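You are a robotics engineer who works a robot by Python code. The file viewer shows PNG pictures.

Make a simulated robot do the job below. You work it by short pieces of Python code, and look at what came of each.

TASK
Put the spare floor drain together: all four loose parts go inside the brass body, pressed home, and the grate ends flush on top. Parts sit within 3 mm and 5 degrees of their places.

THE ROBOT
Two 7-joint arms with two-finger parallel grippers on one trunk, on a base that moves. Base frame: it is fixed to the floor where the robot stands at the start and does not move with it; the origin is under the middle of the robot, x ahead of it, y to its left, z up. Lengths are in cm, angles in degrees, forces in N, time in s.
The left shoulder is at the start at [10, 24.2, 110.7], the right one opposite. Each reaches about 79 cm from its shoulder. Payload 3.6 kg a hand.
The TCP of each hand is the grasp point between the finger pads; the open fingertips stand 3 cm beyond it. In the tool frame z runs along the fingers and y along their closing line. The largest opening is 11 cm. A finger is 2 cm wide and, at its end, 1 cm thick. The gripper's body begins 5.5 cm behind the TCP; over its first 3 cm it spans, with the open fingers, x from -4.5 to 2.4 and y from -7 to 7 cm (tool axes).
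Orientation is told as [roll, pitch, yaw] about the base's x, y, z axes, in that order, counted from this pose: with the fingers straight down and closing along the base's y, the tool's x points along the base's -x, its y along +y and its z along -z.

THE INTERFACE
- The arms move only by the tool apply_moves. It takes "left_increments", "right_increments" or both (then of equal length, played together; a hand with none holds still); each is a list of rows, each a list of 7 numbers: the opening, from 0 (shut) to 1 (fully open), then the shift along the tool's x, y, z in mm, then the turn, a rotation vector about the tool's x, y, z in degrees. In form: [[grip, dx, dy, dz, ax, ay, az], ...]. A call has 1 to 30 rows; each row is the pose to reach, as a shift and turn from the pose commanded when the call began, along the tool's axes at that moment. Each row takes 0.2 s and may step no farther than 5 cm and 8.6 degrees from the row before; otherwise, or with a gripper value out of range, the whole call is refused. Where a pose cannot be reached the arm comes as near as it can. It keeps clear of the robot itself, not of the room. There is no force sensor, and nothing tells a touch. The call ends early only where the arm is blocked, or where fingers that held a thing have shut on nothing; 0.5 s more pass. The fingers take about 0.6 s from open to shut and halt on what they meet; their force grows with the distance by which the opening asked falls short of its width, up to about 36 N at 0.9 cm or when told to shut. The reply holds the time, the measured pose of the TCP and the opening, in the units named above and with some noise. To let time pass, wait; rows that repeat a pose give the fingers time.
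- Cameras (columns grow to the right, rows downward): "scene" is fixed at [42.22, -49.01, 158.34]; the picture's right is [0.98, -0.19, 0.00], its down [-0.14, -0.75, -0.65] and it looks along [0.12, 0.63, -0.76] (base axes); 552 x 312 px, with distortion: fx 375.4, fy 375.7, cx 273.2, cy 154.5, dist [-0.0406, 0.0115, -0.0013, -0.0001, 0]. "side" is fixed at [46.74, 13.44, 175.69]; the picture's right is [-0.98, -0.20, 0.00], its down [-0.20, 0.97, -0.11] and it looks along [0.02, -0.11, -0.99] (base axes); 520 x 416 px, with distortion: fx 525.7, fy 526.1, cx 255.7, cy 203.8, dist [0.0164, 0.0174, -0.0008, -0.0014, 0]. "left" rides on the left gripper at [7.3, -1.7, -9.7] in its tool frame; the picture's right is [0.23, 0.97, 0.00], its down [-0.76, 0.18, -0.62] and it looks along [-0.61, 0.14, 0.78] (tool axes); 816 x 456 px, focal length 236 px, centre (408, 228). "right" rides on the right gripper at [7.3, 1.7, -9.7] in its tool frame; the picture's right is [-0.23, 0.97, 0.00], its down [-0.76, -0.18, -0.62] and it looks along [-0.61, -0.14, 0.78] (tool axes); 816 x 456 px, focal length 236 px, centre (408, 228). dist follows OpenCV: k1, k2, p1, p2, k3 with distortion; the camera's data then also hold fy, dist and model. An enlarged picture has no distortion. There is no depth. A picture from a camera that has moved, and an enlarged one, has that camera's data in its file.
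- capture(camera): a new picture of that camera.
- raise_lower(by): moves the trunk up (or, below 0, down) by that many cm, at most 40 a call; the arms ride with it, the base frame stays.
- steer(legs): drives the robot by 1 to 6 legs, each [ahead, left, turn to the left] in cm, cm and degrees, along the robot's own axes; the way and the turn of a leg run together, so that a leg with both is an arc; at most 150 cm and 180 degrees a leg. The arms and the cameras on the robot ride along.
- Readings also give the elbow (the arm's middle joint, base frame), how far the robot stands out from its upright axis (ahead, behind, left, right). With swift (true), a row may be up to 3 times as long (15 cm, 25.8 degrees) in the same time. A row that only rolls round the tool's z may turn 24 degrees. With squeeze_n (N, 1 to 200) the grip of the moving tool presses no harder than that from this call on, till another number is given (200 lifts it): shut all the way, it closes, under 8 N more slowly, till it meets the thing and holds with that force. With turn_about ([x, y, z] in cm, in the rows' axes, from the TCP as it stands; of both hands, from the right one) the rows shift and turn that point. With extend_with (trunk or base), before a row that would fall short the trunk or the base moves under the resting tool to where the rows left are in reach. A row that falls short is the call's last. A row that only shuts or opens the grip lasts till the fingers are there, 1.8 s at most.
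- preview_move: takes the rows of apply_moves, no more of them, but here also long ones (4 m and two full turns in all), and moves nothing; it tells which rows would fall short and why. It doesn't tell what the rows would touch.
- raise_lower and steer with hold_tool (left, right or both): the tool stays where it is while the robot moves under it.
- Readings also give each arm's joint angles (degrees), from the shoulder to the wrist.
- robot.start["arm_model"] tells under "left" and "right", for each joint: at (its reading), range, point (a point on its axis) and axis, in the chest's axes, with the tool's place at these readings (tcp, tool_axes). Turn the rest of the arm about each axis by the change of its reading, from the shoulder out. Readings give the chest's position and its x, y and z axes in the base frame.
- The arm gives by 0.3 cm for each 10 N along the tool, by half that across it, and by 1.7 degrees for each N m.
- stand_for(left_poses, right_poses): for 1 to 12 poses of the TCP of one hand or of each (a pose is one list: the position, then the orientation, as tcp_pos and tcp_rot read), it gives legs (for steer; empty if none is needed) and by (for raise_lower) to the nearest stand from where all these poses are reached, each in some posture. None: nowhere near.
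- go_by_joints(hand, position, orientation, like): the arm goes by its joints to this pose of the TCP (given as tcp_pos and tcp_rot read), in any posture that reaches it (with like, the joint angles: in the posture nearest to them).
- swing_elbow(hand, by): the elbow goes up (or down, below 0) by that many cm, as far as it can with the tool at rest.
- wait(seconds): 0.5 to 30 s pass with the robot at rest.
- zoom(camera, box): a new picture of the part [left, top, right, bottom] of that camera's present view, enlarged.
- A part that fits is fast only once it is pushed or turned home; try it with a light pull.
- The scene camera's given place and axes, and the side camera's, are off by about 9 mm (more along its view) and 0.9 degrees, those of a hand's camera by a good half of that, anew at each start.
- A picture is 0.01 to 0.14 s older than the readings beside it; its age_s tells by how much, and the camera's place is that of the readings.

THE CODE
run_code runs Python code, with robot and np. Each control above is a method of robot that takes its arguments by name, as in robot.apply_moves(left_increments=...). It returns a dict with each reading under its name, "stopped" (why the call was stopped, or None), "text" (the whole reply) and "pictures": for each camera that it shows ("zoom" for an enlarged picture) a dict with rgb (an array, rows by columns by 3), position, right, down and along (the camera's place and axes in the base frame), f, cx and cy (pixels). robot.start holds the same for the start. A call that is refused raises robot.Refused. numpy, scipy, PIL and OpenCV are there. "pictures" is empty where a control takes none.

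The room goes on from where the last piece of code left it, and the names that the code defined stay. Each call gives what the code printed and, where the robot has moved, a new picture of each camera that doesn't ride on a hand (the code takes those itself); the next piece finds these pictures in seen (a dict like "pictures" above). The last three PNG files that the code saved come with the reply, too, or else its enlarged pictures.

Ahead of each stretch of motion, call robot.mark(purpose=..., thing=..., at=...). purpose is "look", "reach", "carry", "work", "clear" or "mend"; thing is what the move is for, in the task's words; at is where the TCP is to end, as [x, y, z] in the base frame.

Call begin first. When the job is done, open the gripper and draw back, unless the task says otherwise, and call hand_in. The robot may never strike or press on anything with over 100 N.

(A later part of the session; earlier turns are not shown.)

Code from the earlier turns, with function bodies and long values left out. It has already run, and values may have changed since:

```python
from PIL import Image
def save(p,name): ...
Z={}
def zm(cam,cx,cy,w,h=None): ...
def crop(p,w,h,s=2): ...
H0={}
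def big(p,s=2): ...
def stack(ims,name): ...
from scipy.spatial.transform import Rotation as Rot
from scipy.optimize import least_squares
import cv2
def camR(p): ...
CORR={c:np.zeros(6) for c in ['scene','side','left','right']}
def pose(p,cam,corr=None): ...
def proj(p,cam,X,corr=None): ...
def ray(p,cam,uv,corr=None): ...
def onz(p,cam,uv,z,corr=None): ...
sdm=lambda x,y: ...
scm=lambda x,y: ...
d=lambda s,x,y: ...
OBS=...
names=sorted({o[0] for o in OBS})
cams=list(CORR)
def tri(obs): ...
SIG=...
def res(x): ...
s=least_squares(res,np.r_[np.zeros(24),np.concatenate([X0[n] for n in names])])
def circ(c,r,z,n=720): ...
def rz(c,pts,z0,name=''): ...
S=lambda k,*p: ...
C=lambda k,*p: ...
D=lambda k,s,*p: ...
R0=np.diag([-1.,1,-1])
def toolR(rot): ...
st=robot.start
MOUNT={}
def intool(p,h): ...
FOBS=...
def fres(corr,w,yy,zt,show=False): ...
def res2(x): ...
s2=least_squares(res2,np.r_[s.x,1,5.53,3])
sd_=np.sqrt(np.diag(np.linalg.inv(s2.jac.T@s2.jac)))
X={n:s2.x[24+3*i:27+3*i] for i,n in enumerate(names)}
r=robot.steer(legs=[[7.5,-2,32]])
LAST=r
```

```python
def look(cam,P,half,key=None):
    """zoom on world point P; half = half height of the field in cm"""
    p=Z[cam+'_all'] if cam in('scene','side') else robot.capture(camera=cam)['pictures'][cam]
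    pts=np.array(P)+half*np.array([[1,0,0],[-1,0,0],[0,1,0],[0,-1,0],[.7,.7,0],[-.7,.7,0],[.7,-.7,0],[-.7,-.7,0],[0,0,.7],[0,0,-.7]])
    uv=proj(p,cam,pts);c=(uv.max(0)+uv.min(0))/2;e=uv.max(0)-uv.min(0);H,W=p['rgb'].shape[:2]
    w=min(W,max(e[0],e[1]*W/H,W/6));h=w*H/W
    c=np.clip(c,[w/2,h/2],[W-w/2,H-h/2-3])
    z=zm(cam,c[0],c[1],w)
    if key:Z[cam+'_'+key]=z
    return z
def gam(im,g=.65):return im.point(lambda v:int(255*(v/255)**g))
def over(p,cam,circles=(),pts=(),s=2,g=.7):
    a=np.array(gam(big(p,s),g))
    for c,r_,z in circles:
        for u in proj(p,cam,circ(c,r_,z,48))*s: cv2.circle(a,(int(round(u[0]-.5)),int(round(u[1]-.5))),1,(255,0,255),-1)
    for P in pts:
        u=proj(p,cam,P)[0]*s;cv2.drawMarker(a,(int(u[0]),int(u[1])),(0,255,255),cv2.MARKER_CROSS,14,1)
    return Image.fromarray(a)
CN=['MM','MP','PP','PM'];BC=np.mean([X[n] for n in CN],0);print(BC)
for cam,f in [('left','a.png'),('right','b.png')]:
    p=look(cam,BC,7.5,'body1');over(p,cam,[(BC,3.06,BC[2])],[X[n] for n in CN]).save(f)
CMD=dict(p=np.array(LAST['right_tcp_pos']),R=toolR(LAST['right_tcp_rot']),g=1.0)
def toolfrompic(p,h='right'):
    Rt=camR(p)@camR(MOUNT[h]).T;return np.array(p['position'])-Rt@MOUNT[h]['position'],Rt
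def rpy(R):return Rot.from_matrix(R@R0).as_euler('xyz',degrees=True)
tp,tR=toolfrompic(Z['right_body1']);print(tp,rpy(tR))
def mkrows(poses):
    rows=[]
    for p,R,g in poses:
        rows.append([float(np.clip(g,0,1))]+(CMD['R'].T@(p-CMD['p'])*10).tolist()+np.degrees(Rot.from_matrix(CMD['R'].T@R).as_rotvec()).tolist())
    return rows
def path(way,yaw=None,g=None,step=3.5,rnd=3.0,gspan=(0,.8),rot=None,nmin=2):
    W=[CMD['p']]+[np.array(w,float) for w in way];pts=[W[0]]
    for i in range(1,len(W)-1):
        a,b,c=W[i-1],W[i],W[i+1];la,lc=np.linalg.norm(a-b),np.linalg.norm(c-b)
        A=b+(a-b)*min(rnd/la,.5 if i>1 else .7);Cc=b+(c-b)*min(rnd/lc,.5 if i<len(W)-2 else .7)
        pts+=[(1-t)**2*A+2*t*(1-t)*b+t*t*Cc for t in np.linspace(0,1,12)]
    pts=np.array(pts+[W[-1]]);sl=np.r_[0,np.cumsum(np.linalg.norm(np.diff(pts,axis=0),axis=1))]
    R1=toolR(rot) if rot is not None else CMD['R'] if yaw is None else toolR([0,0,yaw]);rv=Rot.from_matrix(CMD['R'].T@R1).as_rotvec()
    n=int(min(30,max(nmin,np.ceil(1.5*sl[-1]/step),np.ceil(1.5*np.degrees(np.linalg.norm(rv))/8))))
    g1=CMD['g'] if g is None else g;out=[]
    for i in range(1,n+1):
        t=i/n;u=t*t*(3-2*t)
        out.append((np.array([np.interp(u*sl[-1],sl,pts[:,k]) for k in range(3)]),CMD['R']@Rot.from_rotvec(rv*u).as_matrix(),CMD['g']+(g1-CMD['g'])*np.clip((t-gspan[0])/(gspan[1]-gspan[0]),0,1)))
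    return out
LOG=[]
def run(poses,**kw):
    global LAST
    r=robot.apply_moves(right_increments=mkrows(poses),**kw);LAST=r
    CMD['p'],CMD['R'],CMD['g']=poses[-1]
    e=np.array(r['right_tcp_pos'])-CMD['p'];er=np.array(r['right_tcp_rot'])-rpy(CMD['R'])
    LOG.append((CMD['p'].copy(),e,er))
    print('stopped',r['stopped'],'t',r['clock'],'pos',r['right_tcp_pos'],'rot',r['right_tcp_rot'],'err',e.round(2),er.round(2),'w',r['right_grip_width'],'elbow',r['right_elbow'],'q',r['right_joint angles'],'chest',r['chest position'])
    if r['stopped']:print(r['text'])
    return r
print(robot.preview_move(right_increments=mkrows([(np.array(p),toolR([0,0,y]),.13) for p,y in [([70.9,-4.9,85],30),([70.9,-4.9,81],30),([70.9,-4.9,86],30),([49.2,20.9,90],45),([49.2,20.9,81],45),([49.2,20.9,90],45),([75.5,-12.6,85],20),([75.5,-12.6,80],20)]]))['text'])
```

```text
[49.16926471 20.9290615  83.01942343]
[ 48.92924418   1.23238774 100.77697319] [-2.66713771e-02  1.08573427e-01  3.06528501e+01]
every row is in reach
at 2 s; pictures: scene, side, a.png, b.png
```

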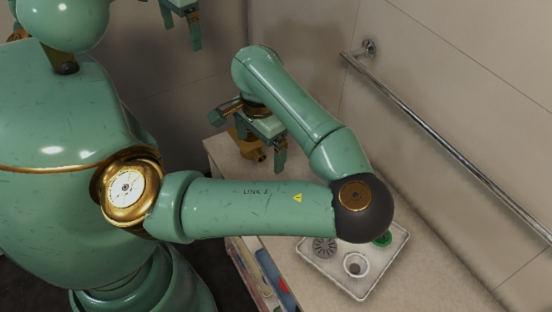

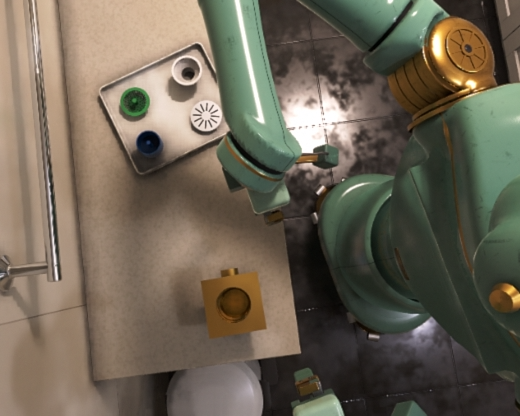

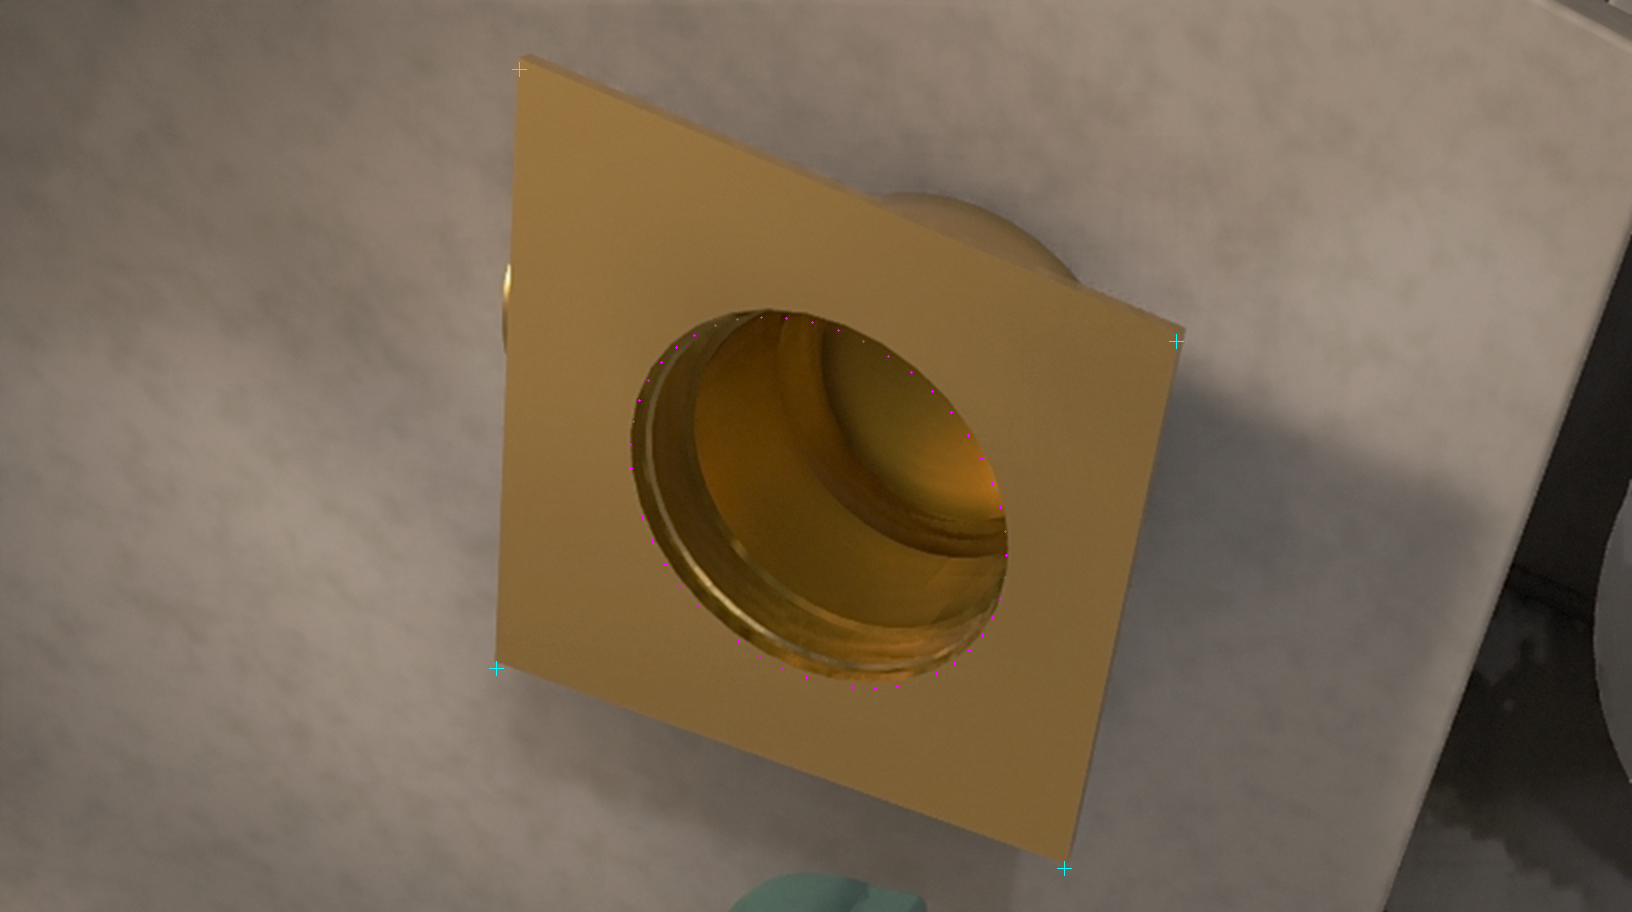

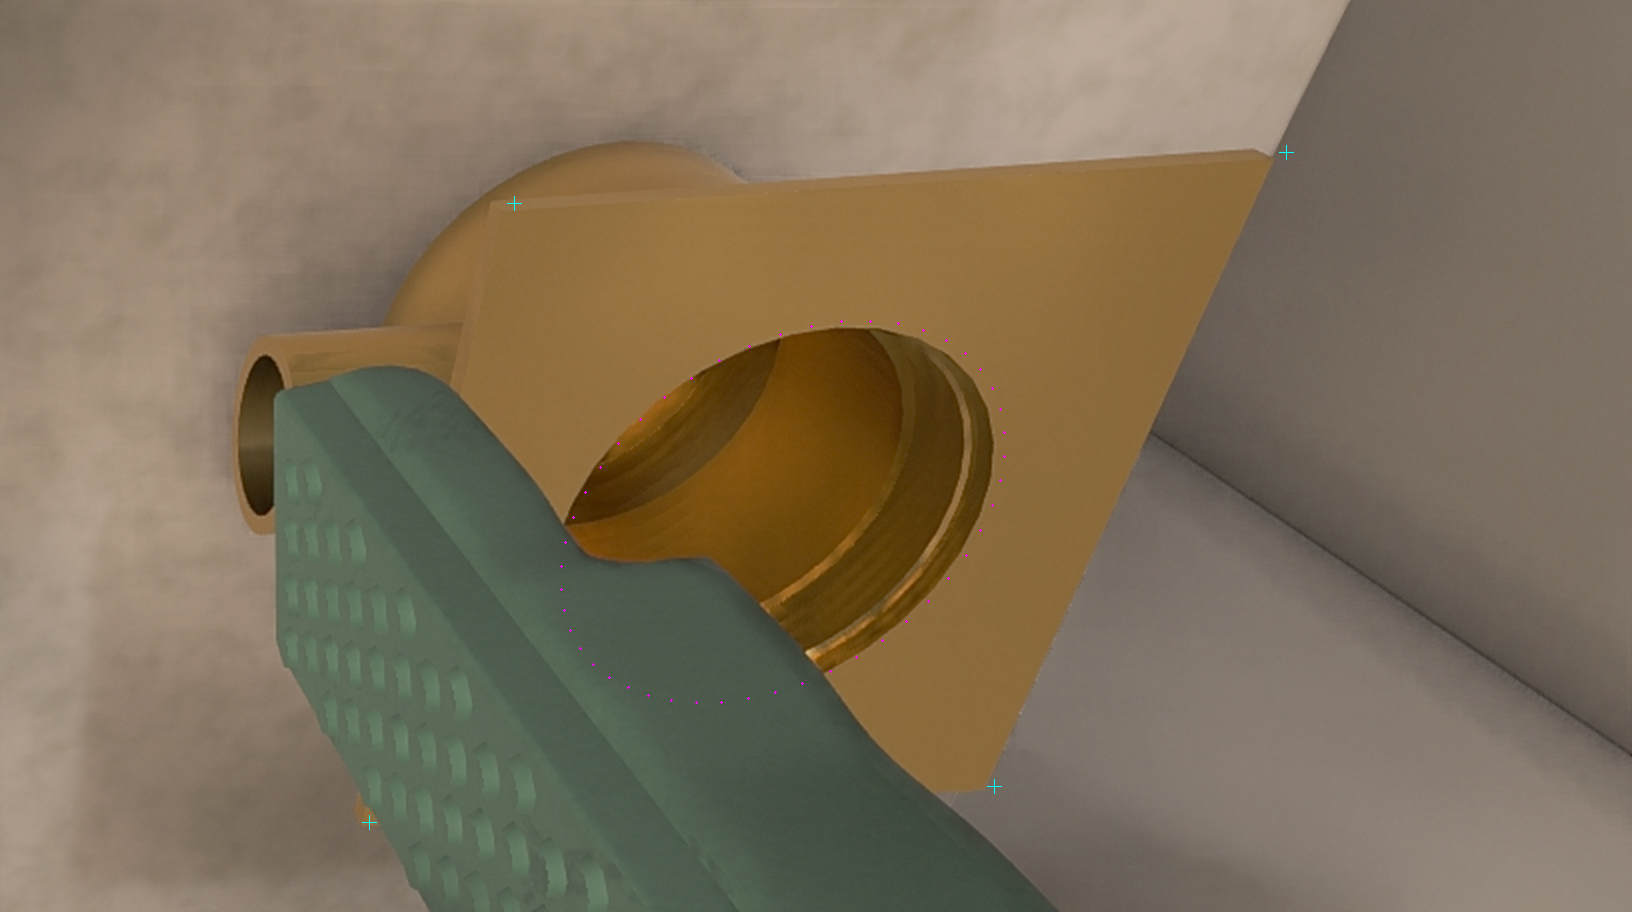

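```python
CMD['p']=(CMD['p']+tp)/2;CMD['R']=toolR([-.03,.08,30.72])
robot.mark(purpose='reach',thing='blue trap cup',at=[70.9,-4.95,83.6])
run(path([[70.0,-4.7,86.0],[70.9,-4.95,83.6]],yaw=30,g=1.45/11,step=4.5))
p=look('right',X['bpin']+[0,0,-1],4.0,'blue1')
over(p,'right',[(X['bpin'],2.31,79.17),(X['bpin'],2.1,79.17),(X['bpin'],2.31,76.4),(X['bpin'],.4,79.15)]).save('a.png')
save(robot.capture(camera='right')['pictures']['right'],'b.png')
tp,tR=toolfrompic(p);print(tp,rpy(tR))
```

```text
stopped None t 4.7 pos [70.65, -4.88, 83.54] rot [0.1, -0.2, 29.8] err [-0.25  0.07 -0.06] [ 0.1 -0.2 -0.2] w 1.41 elbow [56.48, -29.87, 107.11] q [90.2, 62.4, -87.8, 97.3, 112.9, -98.0, 66.0] chest [14.72, 4.0, 111.05]
[70.83192044 -4.88359466 83.68798701] [ 0.06976715 -0.23516504 29.85926629]
at 5 s; pictures: scene, side, a.png, b.png
```

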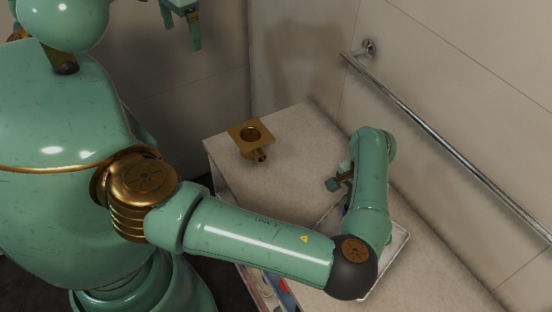

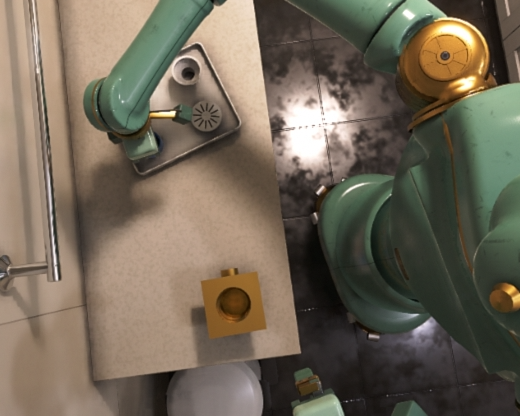

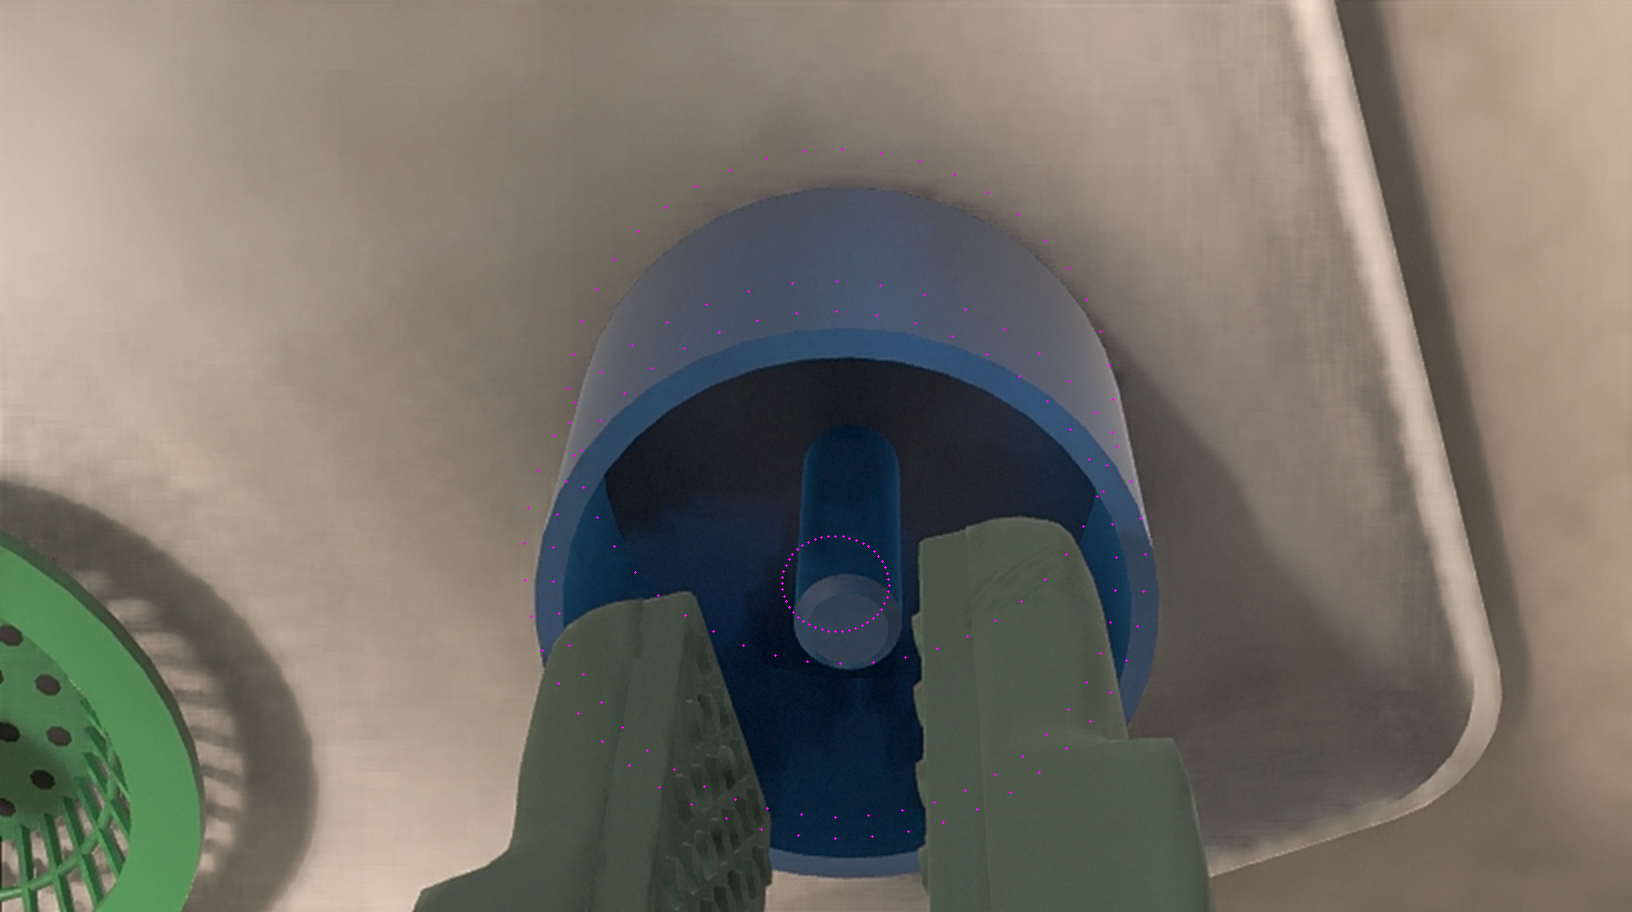

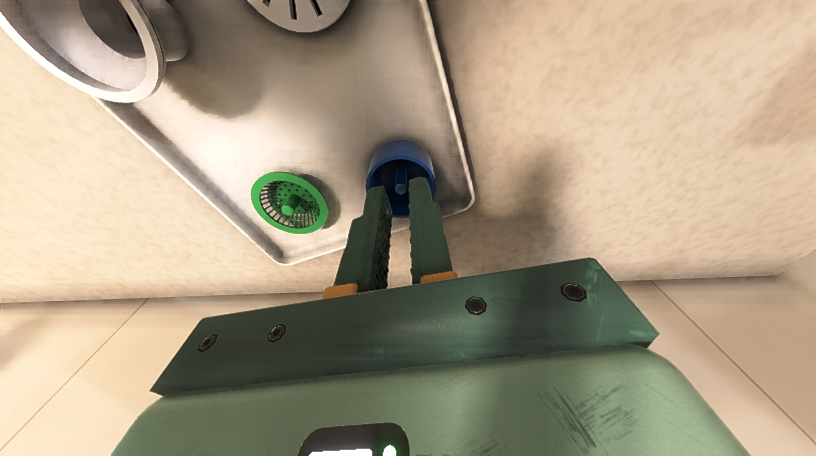

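```python
p=look('right',X['gpin']+[0,0,-.5],3.6,'green2');gam(big(p)).save('a.png')
Z['right_white2']=robot.zoom(camera='right',box=[0,0,210,117])['pictures']['zoom'];gam(big(Z['right_white2'])).save('b.png')
p=look('left',X['bpin']+[0,0,1],6,'blue2');gam(big(p)).save('c.png')
```

```text
at 5 s; pictures: a.png, b.png, c.png
```

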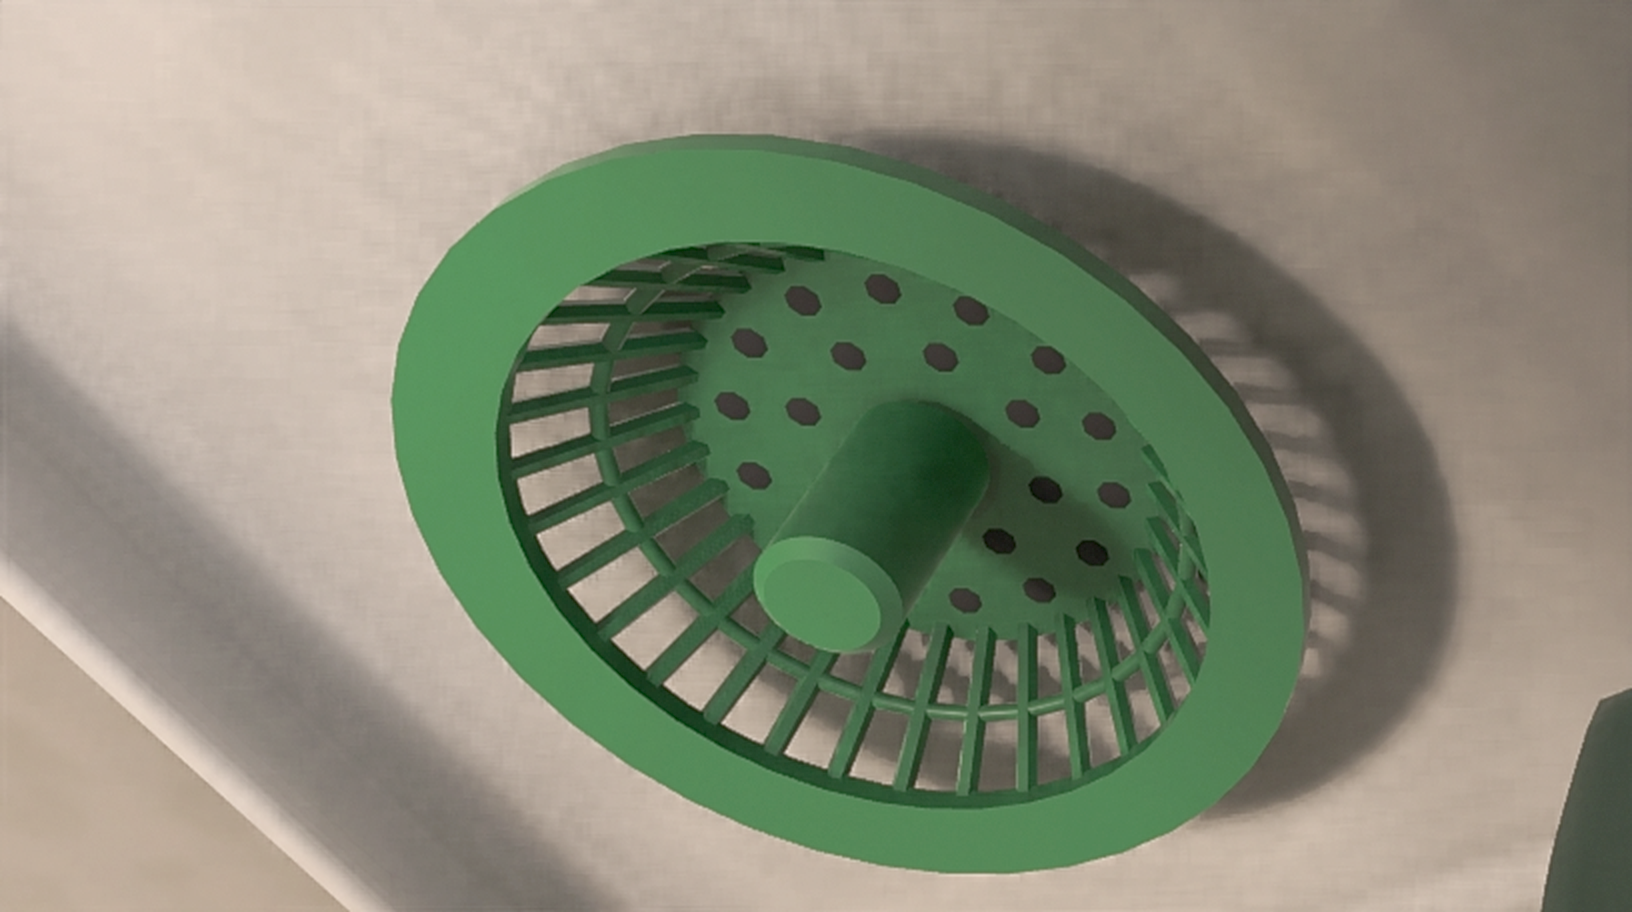

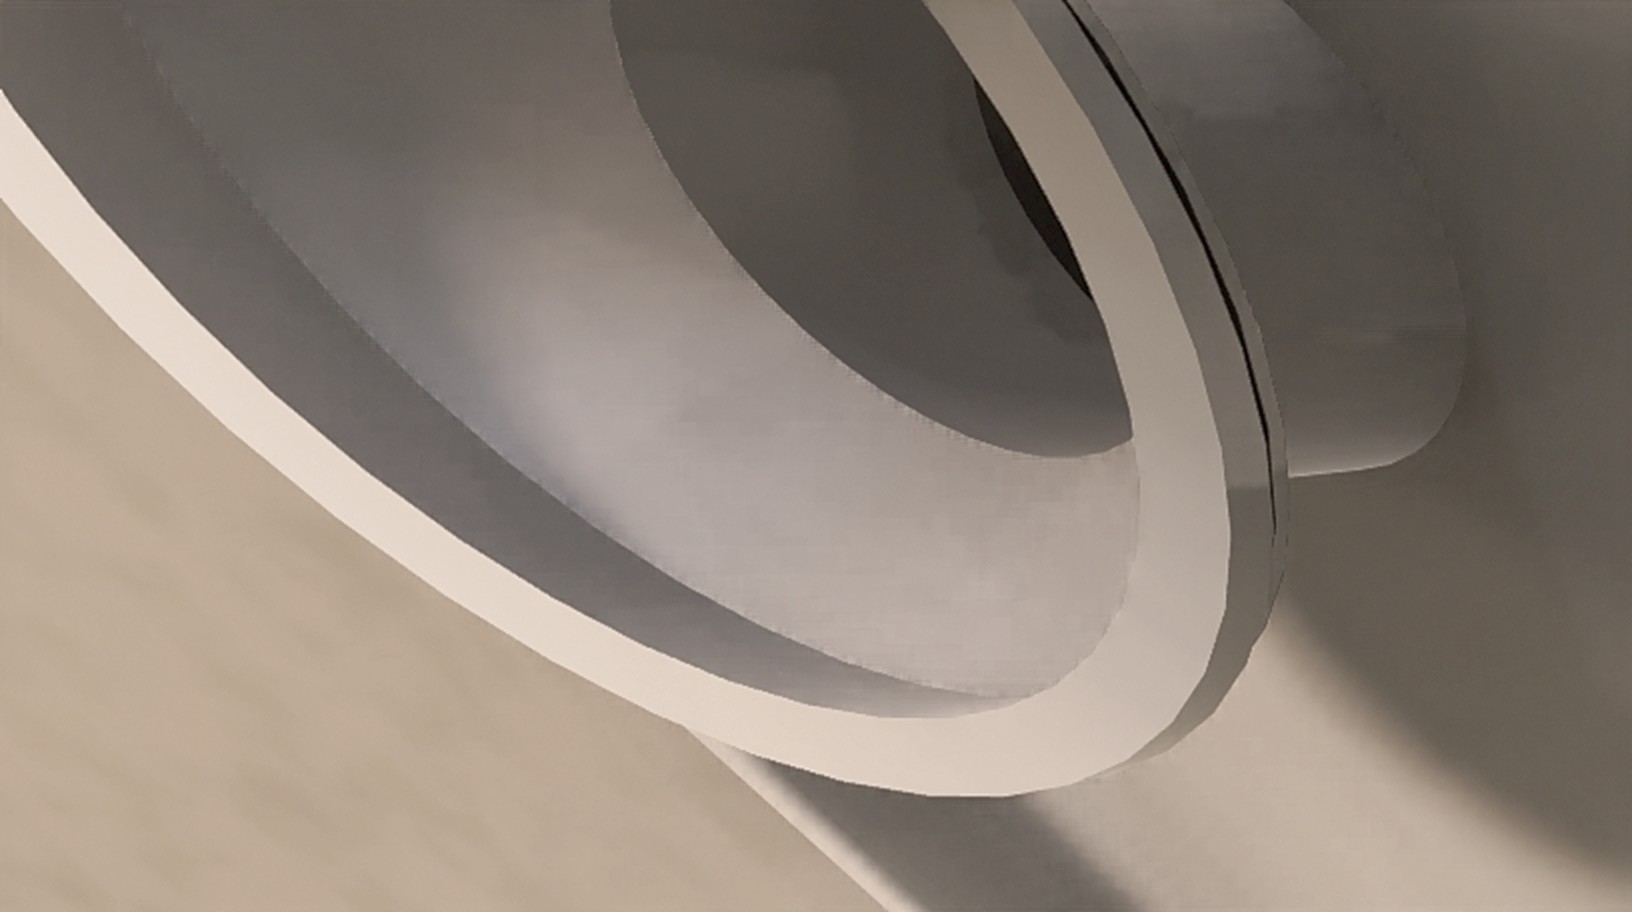

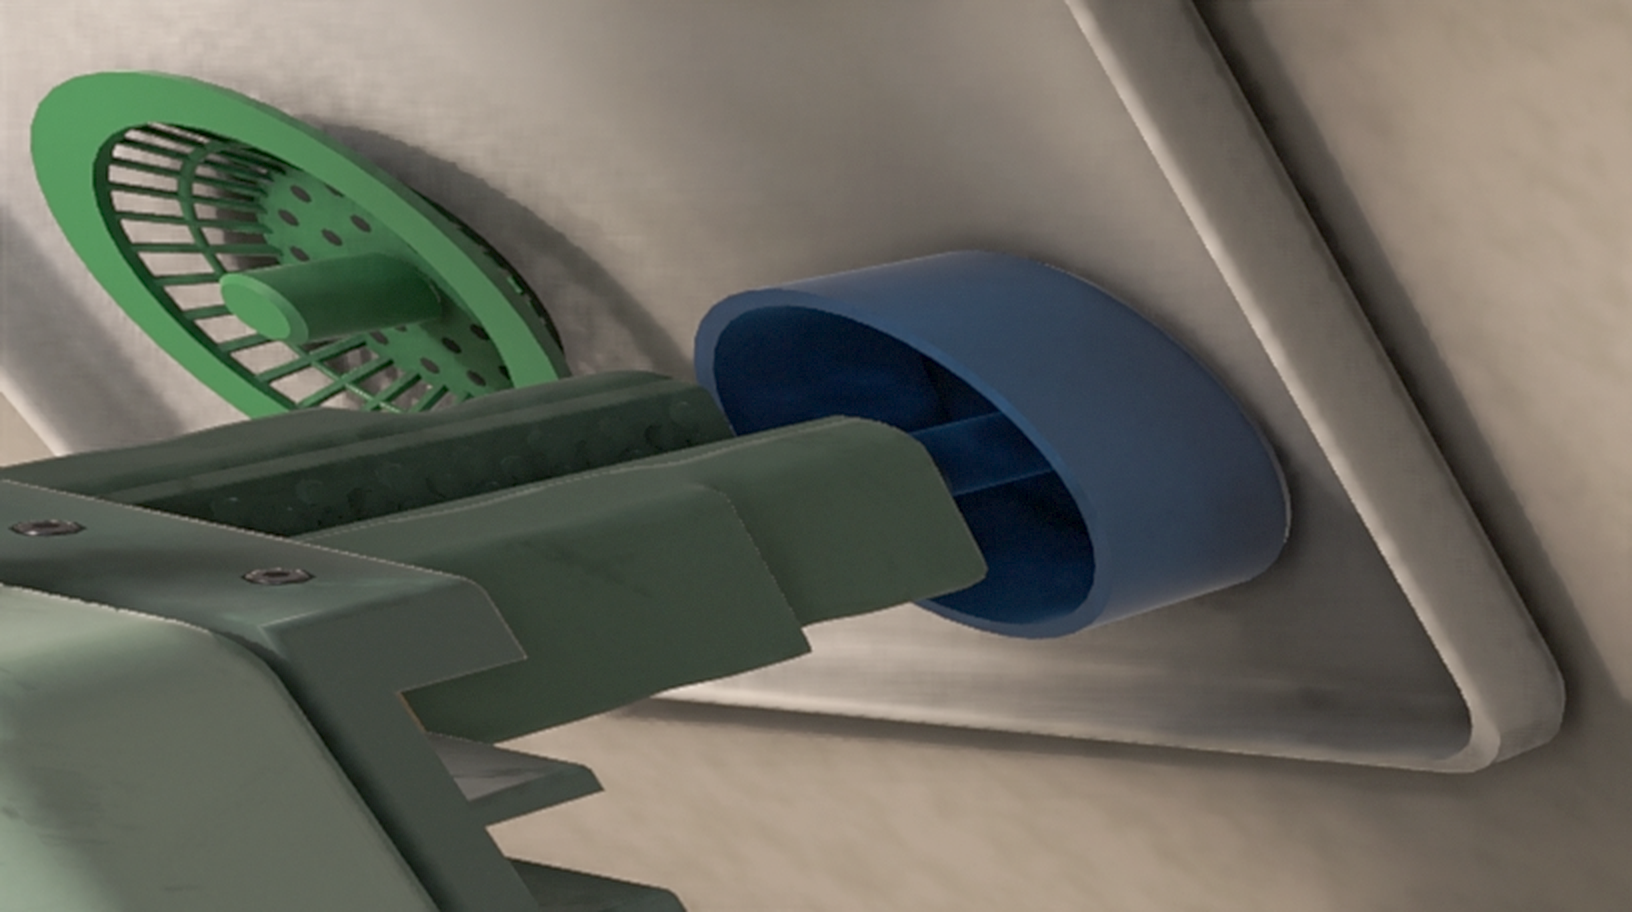

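```python
# general adjustment
PT=[o for o in OBS if o[0]!='white']
PT+=[('MM','left_body1',d(2,519,62)),('MP','left_body1',d(2,1178,334)),('PP','left_body1',d(2,1064,861)),('PM','left_body1',d(2,495,661)),
('MM','right_body1',d(2,499,212)),('MP','right_body1',d(2,1272,157)),('PP','right_body1',d(2,985,789)),
('bpin','right_blue1',d(2,848,629)),('gpin','right_green2',d(2,822,604)),('gpin','left_blue2',d(2,256,309))]
CI=[('blue','brim',S('blue',(101,278),(476,275),(288,93),(290,461))),('blue','brim',C('blue',(147,250),(484,292),(295,127),(340,416))),
('blue','brim',D('right_blue1',2,(535,600),(1159,605),(845,328),(850,877))),('blue','brim',D('left_blue2',2,(695,350),(770,289),(1113,560),(1040,638))),
('blue','bin',S('blue',(118,277),(459,275),(288,110),(290,443))),('blue','bin',C('blue',(163,250),(469,292),(297,140),(338,402))),
('blue','bin',D('right_blue1',2,(563,600),(1131,605),(845,358),(850,857))),('blue','bin',D('left_blue2',2,(714,360),(782,305),(1094,552),(1030,623))),
('blue','bbase',S('blue',(516,320),(335,506),(465,450))),('blue','bbase',C('blue',(300,518),(170,462),(400,487))),('blue','bbase',D('right_blue1',2,(850,187))),
('green','grim',S('green',(674,294),(1121,294),(898,77),(897,511))),('green','grim',C('green',(690,260),(1114,325),(860,103),(940,483))),
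('green','grim',D('right_green2',2,(391,405),(720,149),(1303,610),(985,874))),('green','grim',D('left_blue2',2,(31,135),(115,72))),
('green','gin',S('green',(723,294),(1071,294),(898,124),(897,462))),('green','gin',C('green',(737,265),(1068,320),(870,143),(930,439))),('green','gin',D('right_green2',2,(496,440),(755,242),(1211,600),(960,808))),
('white','wrim',S('white',(81,872),(542,872),(311,650),(311,1094))),('white','wrim',C('white',(69,885),(537,950),(275,695),(335,1140))),
('white','wrim',D('right_white2',2,(975,797),(1230,540),(1092,125),(335,518),(550,660),(120,327))),('white','wrim',D('left_tray',2,(248,505),(340,439),(559,605),(468,670))),
('white','win',S('white',(115,872),(508,872),(311,683),(311,1061))),('white','win',C('white',(104,885),(502,950),(278,728),(330,1106))),('white','win',D('right_white2',2,(925,718),(1139,490),(1068,235),(362,469),(178,300))),
('grate','qtop',S('grate',(665,896),(1138,896),(901,666),(901,1127))),('grate','qtop',C('grate',(682,875),(1137,915),(890,685),(930,1110))),('grate','qtop',D('right_tray',2,(870,1232-912),(830,1507-912),(1048,1350-912),(667,1390-912))),
('body','bore',D('side_body',3,(468,665),(1110,655),(790,334),(790,984))),('body','bore',D('left_body',2,(610,520),(1020,475),(835,313),(800,684))),('body','bore',D('right_body',2,(888,625),(1465,340),(985,689),(1370,277))),
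('body','bore',D('left_body1',2,(630,440),(770,309),(1008,550),(870,681))),('body','bore',D('right_body1',2,(850,327),(994,445)))]
FOBS2=[('right_blue1',1.41,-1,'tip',[(699,605),(768,810)]),('right_blue1',1.41,-1,'front',[(689,630),(647,905)]),('right_blue1',1.41,1,'frontx',[(919,560),(921,590)])]
PAR={'body':np.r_[BC,21.,5.],'blue':X['bpin'].copy(),'green':X['gpin'].copy(),'grate':X['grate'].copy(),'white':X['white'][:2].copy(),
'brim':[2.31,79.2],'bin':[2.1,79.2],'bbase':[2.31,76.4],'grim':[2.82,77.6],'gin':[2.2,77.6],'wrim':[2.86,80.3],'win':[2.43,80.3],'qtop':[3,77.4],'bore':[3.06,83],'fing':[.95,.03,3.]}
for c in cams:PAR['cam_'+c]=CORR[c].copy()
def stopid(k):
    h=k.split('_')[0];return None if h in('scene','side') else 'n_'+h+str(np.round(Z[k]['position'],2).tolist())
def fixed(k,P):
    p=Z[k];sid=stopid(k)
    if sid is None or sid not in P:return p
    h=k.split('_')[0];tp,_=toolfrompic(p,h);n=P[sid];R=Rot.from_rotvec(np.radians(n[3:])).as_matrix()
    return dict(p,position=tp+n[:3]+R@(p['position']-tp),right=R@p['right'],down=R@p['down'],along=R@p['along'])
def corner(b,n):
    a=np.radians(b[3]);sx={'M':-1,'P':1}[n[0]]*b[4];sy={'M':-1,'P':1}[n[1]]*b[4]
    return np.array([b[0]+sx*np.cos(a)-sy*np.sin(a),b[1]+sx*np.sin(a)+sy*np.cos(a),b[2]])
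def cres(p,cam,uv,c,r_,z,corr=None):
    uv=np.array(uv,float);Q=onz(p,cam,uv,z,corr);v=Q[:,:2]-c[:2];n=np.linalg.norm(v,axis=1);v/=n[:,None]
    A=np.c_[c[:2]+r_*v,np.full(len(v),z)];a=proj(p,cam,A,corr);t=proj(p,cam,A+.01*np.c_[-v[:,1],v[:,0],0*n],corr)-a;t/=np.linalg.norm(t,axis=1)[:,None]
    e=uv-a;return e[:,0]*t[:,1]-e[:,1]*t[:,0]
def BA():
    for k in [o[1] for o in PT]+[o[2][0] for o in CI]:
        sid=stopid(k)
        if sid and sid not in PAR:PAR[sid]=np.zeros(6)
    keys=list(PAR);ix=np.cumsum([0]+[len(PAR[k]) for k in keys])
    un=lambda x:{k:x[ix[i]:ix[i+1]] for i,k in enumerate(keys)}
    used={o[1] for o in PT}|{o[2][0] for o in CI}
    def f(x):
        P=un(x);corr={c:P['cam_'+c] for c in cams};r=[];F={k:fixed(k,P) for k in used}
        for n,k,uv in PT:
            W=corner(P['body'],n) if n in CN else P[{'bpin':'blue','gpin':'green','grate':'grate'}[n]]
            r.append((proj(F[k],k.split('_')[0],W,corr)[0]-uv)/.8)
        for o,cn,(k,uv) in CI:r.append(cres(F[k],k.split('_')[0],uv,P[o],*P[cn],corr)/.8)
        r+=[corr[c]/SIG[c] for c in cams]+[P[k]/[.06,.06,.06,.1,.1,.1] for k in keys if k.startswith('n_')]
        w,e,zt=P['fing'];r+=[fres(corr,w,5.5+e,zt),[(w-1)/.1,(e-.03)/.03,(zt-3)/.05]]
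        for k,op,sg,kind,uv in FOBS2:
            o,dd=ray(intool(Z[k],'right'),'right',np.array(uv)/2,corr)
            if kind=='tip':Q=o+dd*((zt-o[2])/dd[:,2])[:,None]
            else:Q=o+dd*((w-o[0])/dd[:,0])[:,None]
            r.append((Q[:,1]-sg*(op/2+e))/.03)
        return np.concatenate(r)
    s=least_squares(f,np.concatenate([PAR[k] for k in keys]),method='lm');sdv=un(np.sqrt(np.diag(np.linalg.inv(s.jac.T@s.jac))))
    PAR.update(un(s.x));print('cost',s.cost,len(s.fun),len(s.x))
    for c in cams:CORR[c]=PAR['cam_'+c]
    for k in keys:print(k,PAR[k].round(2),sdv[k].round(2))
BA()
tp,tR=toolfrompic(fixed('right_blue1',PAR));print('tcp',tp,rpy(tR),'pin in tool',tR.T@(PAR['blue']-tp))
```

```text
cost 47.754336825104 287 97
body [49.2  20.94 83.14 21.03  4.99] [0.05 0.04 0.09 0.08 0.01]
blue [71.01 -4.85 79.34] [0.06 0.04 0.09]
green [ 75.7  -12.46  78.37] [0.07 0.05 0.09]
grate [ 61.79 -12.52  77.5 ] [0.06 0.04 0.09]
white [ 66.73 -19.58] [0.06 0.05]
brim [ 2.32 79.34] [0.01 0.08]
bin [ 2.11 79.35] [0.01 0.08]
bbase [ 2.32 76.56] [0.03 0.13]
grim [ 2.82 77.71] [0.01 0.09]
gin [ 2.21 77.71] [0.01 0.09]
wrim [ 2.87 80.49] [0.01 0.09]
win [ 2.44 80.48] [0.01 0.09]
qtop [ 3.   77.52] [0.01 0.09]
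bore [ 3.06 83.14] [0.01 0.09]
fing [0.95 0.06 2.99] [0.01 0.01 0.05]
cam_scene [-0.3  -0.02 -1.05 -0.34  0.25 -0.47] [0.21 0.27 0.13 0.15 0.12 0.09]
cam_side [-0.1   0.37 -0.09  0.37  0.04  0.15] [0.26 0.24 0.13 0.14 0.16 0.08]
cam_left [ 0.52 -0.87 -0.55 -0.38 -0.13  0.01] [0.02 0.04 0.05 0.09 0.08 0.06]
cam_right [ 0.38 -0.2   0.18 -0.34  0.25  0.53] [0.02 0.04 0.05 0.08 0.08 0.06]
n_left[31.96, 10.65, 121.22] [ 0.   -0.03  0.04  0.02 -0.   -0.05] [0.04 0.04 0.05 0.07 0.08 0.07]
n_right[28.66, -18.22, 110.62] [ 0.08  0.01 -0.02 -0.08 -0.08  0.04] [0.05 0.05 0.05 0.07 0.08 0.07]
n_left[29.78, 25.52, 121.36] [ 0.03 -0.    0.05 -0.   -0.06  0.03] [0.05 0.05 0.05 0.08 0.08 0.08]
n_right[41.79, -1.01, 110.49] [-0.06  0.08  0.    0.04  0.06 -0.07] [0.04 0.04 0.05 0.08 0.09 0.08]
n_right[63.62, -7.07, 93.36] [-0.06 -0.07 -0.09 -0.01  0.01  0.06] [0.05 0.04 0.05 0.08 0.08 0.07]
n_left[29.78, 25.5, 121.35] [ 0.02  0.01  0.01  0.01 -0.05  0.09] [0.06 0.05 0.06 0.08 0.08 0.07]
tcp [70.76907859 -4.95330978 83.60025983] [ 0.06806198 -0.2221214  29.91881828] pin in tool [-0.2379682  -0.03680648  4.2570524 ]
at 5 s; pictures: none, as the robot has not moved
```

```python
goal=CMD['p']+(np.r_[PAR['blue'][:2],80.95]-tp);print(goal)
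robot.mark(purpose='reach',thing='blue trap cup',at=goal.round(2).tolist())
ps=path([goal+[0,0,1.9],goal],step=1.0,rnd=.5)
ps.append((ps[-1][0],ps[-1][1],0.0))
run(ps,squeeze_n=20)
p=look('right',PAR['blue']+[0,0,-1],4.0,'blue3')
b=PAR['blue']
over(p,'right',[(b,*PAR['brim']),(b,*PAR['bbase'])]).save('a.png')
```

```text
[71.13639335 -4.85059567 80.94974017]
stopped None t 6.6 pos [71.14, -4.86, 81.07] rot [0.1, -0.1, 29.8] err [ 0.   -0.01  0.12] [ 0.1 -0.1 -0.2] w 0.7 elbow [56.29, -29.14, 105.98] q [87.2, 61.0, -87.8, 94.7, 109.9, -94.6, 63.7] chest [14.72, 4.0, 111.05]
at 7 s; pictures: scene, side, a.png
```

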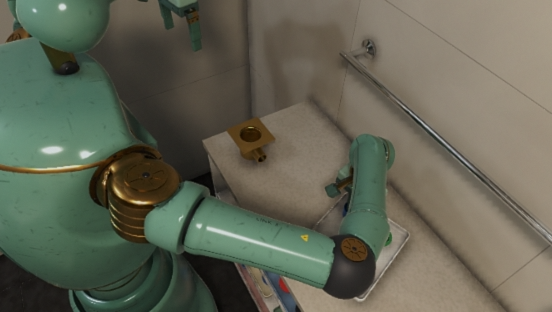

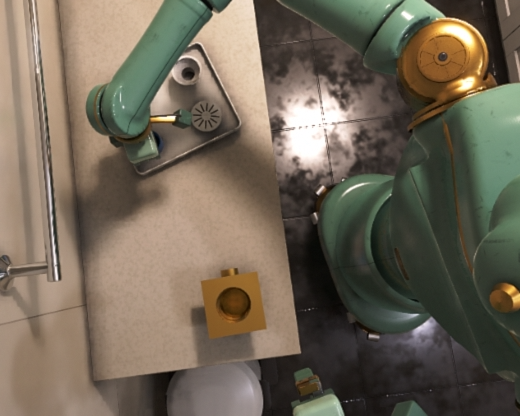

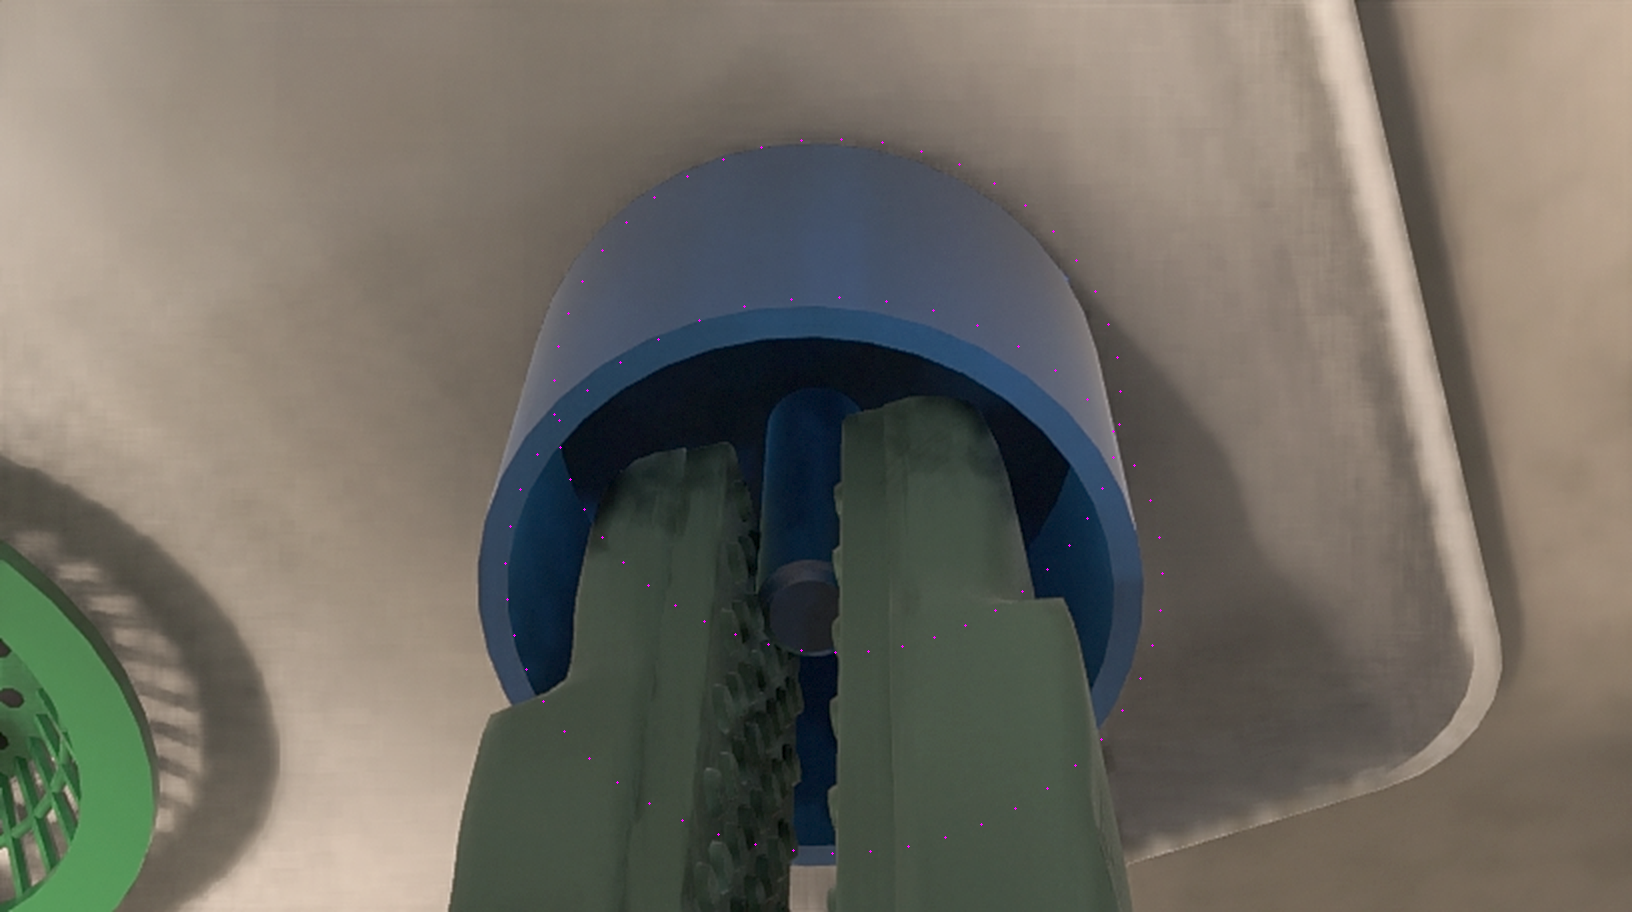

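```python
B=PAR['body'][:3].copy()
robot.mark(purpose='carry',thing='blue trap cup',at=[49.25,20.95,88.6])
run(path([CMD['p']+[-.2,.1,4.0],[53.0,16.5,90.3],[49.25,20.95,88.6]],step=4.5,rnd=3))
p=look('right',B,7.0,'body4')
tp,tR=toolfrompic(p);print(tp,rpy(tR))
over(p,'right',[(B,3.06,B[2])],[corner(PAR['body'],n) for n in CN]).save('a.png')
p=look('left',B+[0,0,1],7.5,'body4')
over(p,'left',[(B,3.06,B[2])],[corner(PAR['body'],n) for n in CN]).save('b.png')
```

```text
stopped None t 9.6 pos [49.34, 21.0, 88.78] rot [-0.1, 0.0, 29.7] err [0.09 0.05 0.18] [-0.1  0.  -0.3] w 0.7 elbow [58.42, -6.47, 110.52] q [103.1, 18.8, -95.3, 103.0, 120.8, -102.4, 117.0] chest [14.72, 4.03, 111.05]
[49.25177828 20.89947614 88.95960712] [-0.05560165 -0.14056615 29.77533794]
at 10 s; pictures: scene, side, a.png, b.png
```

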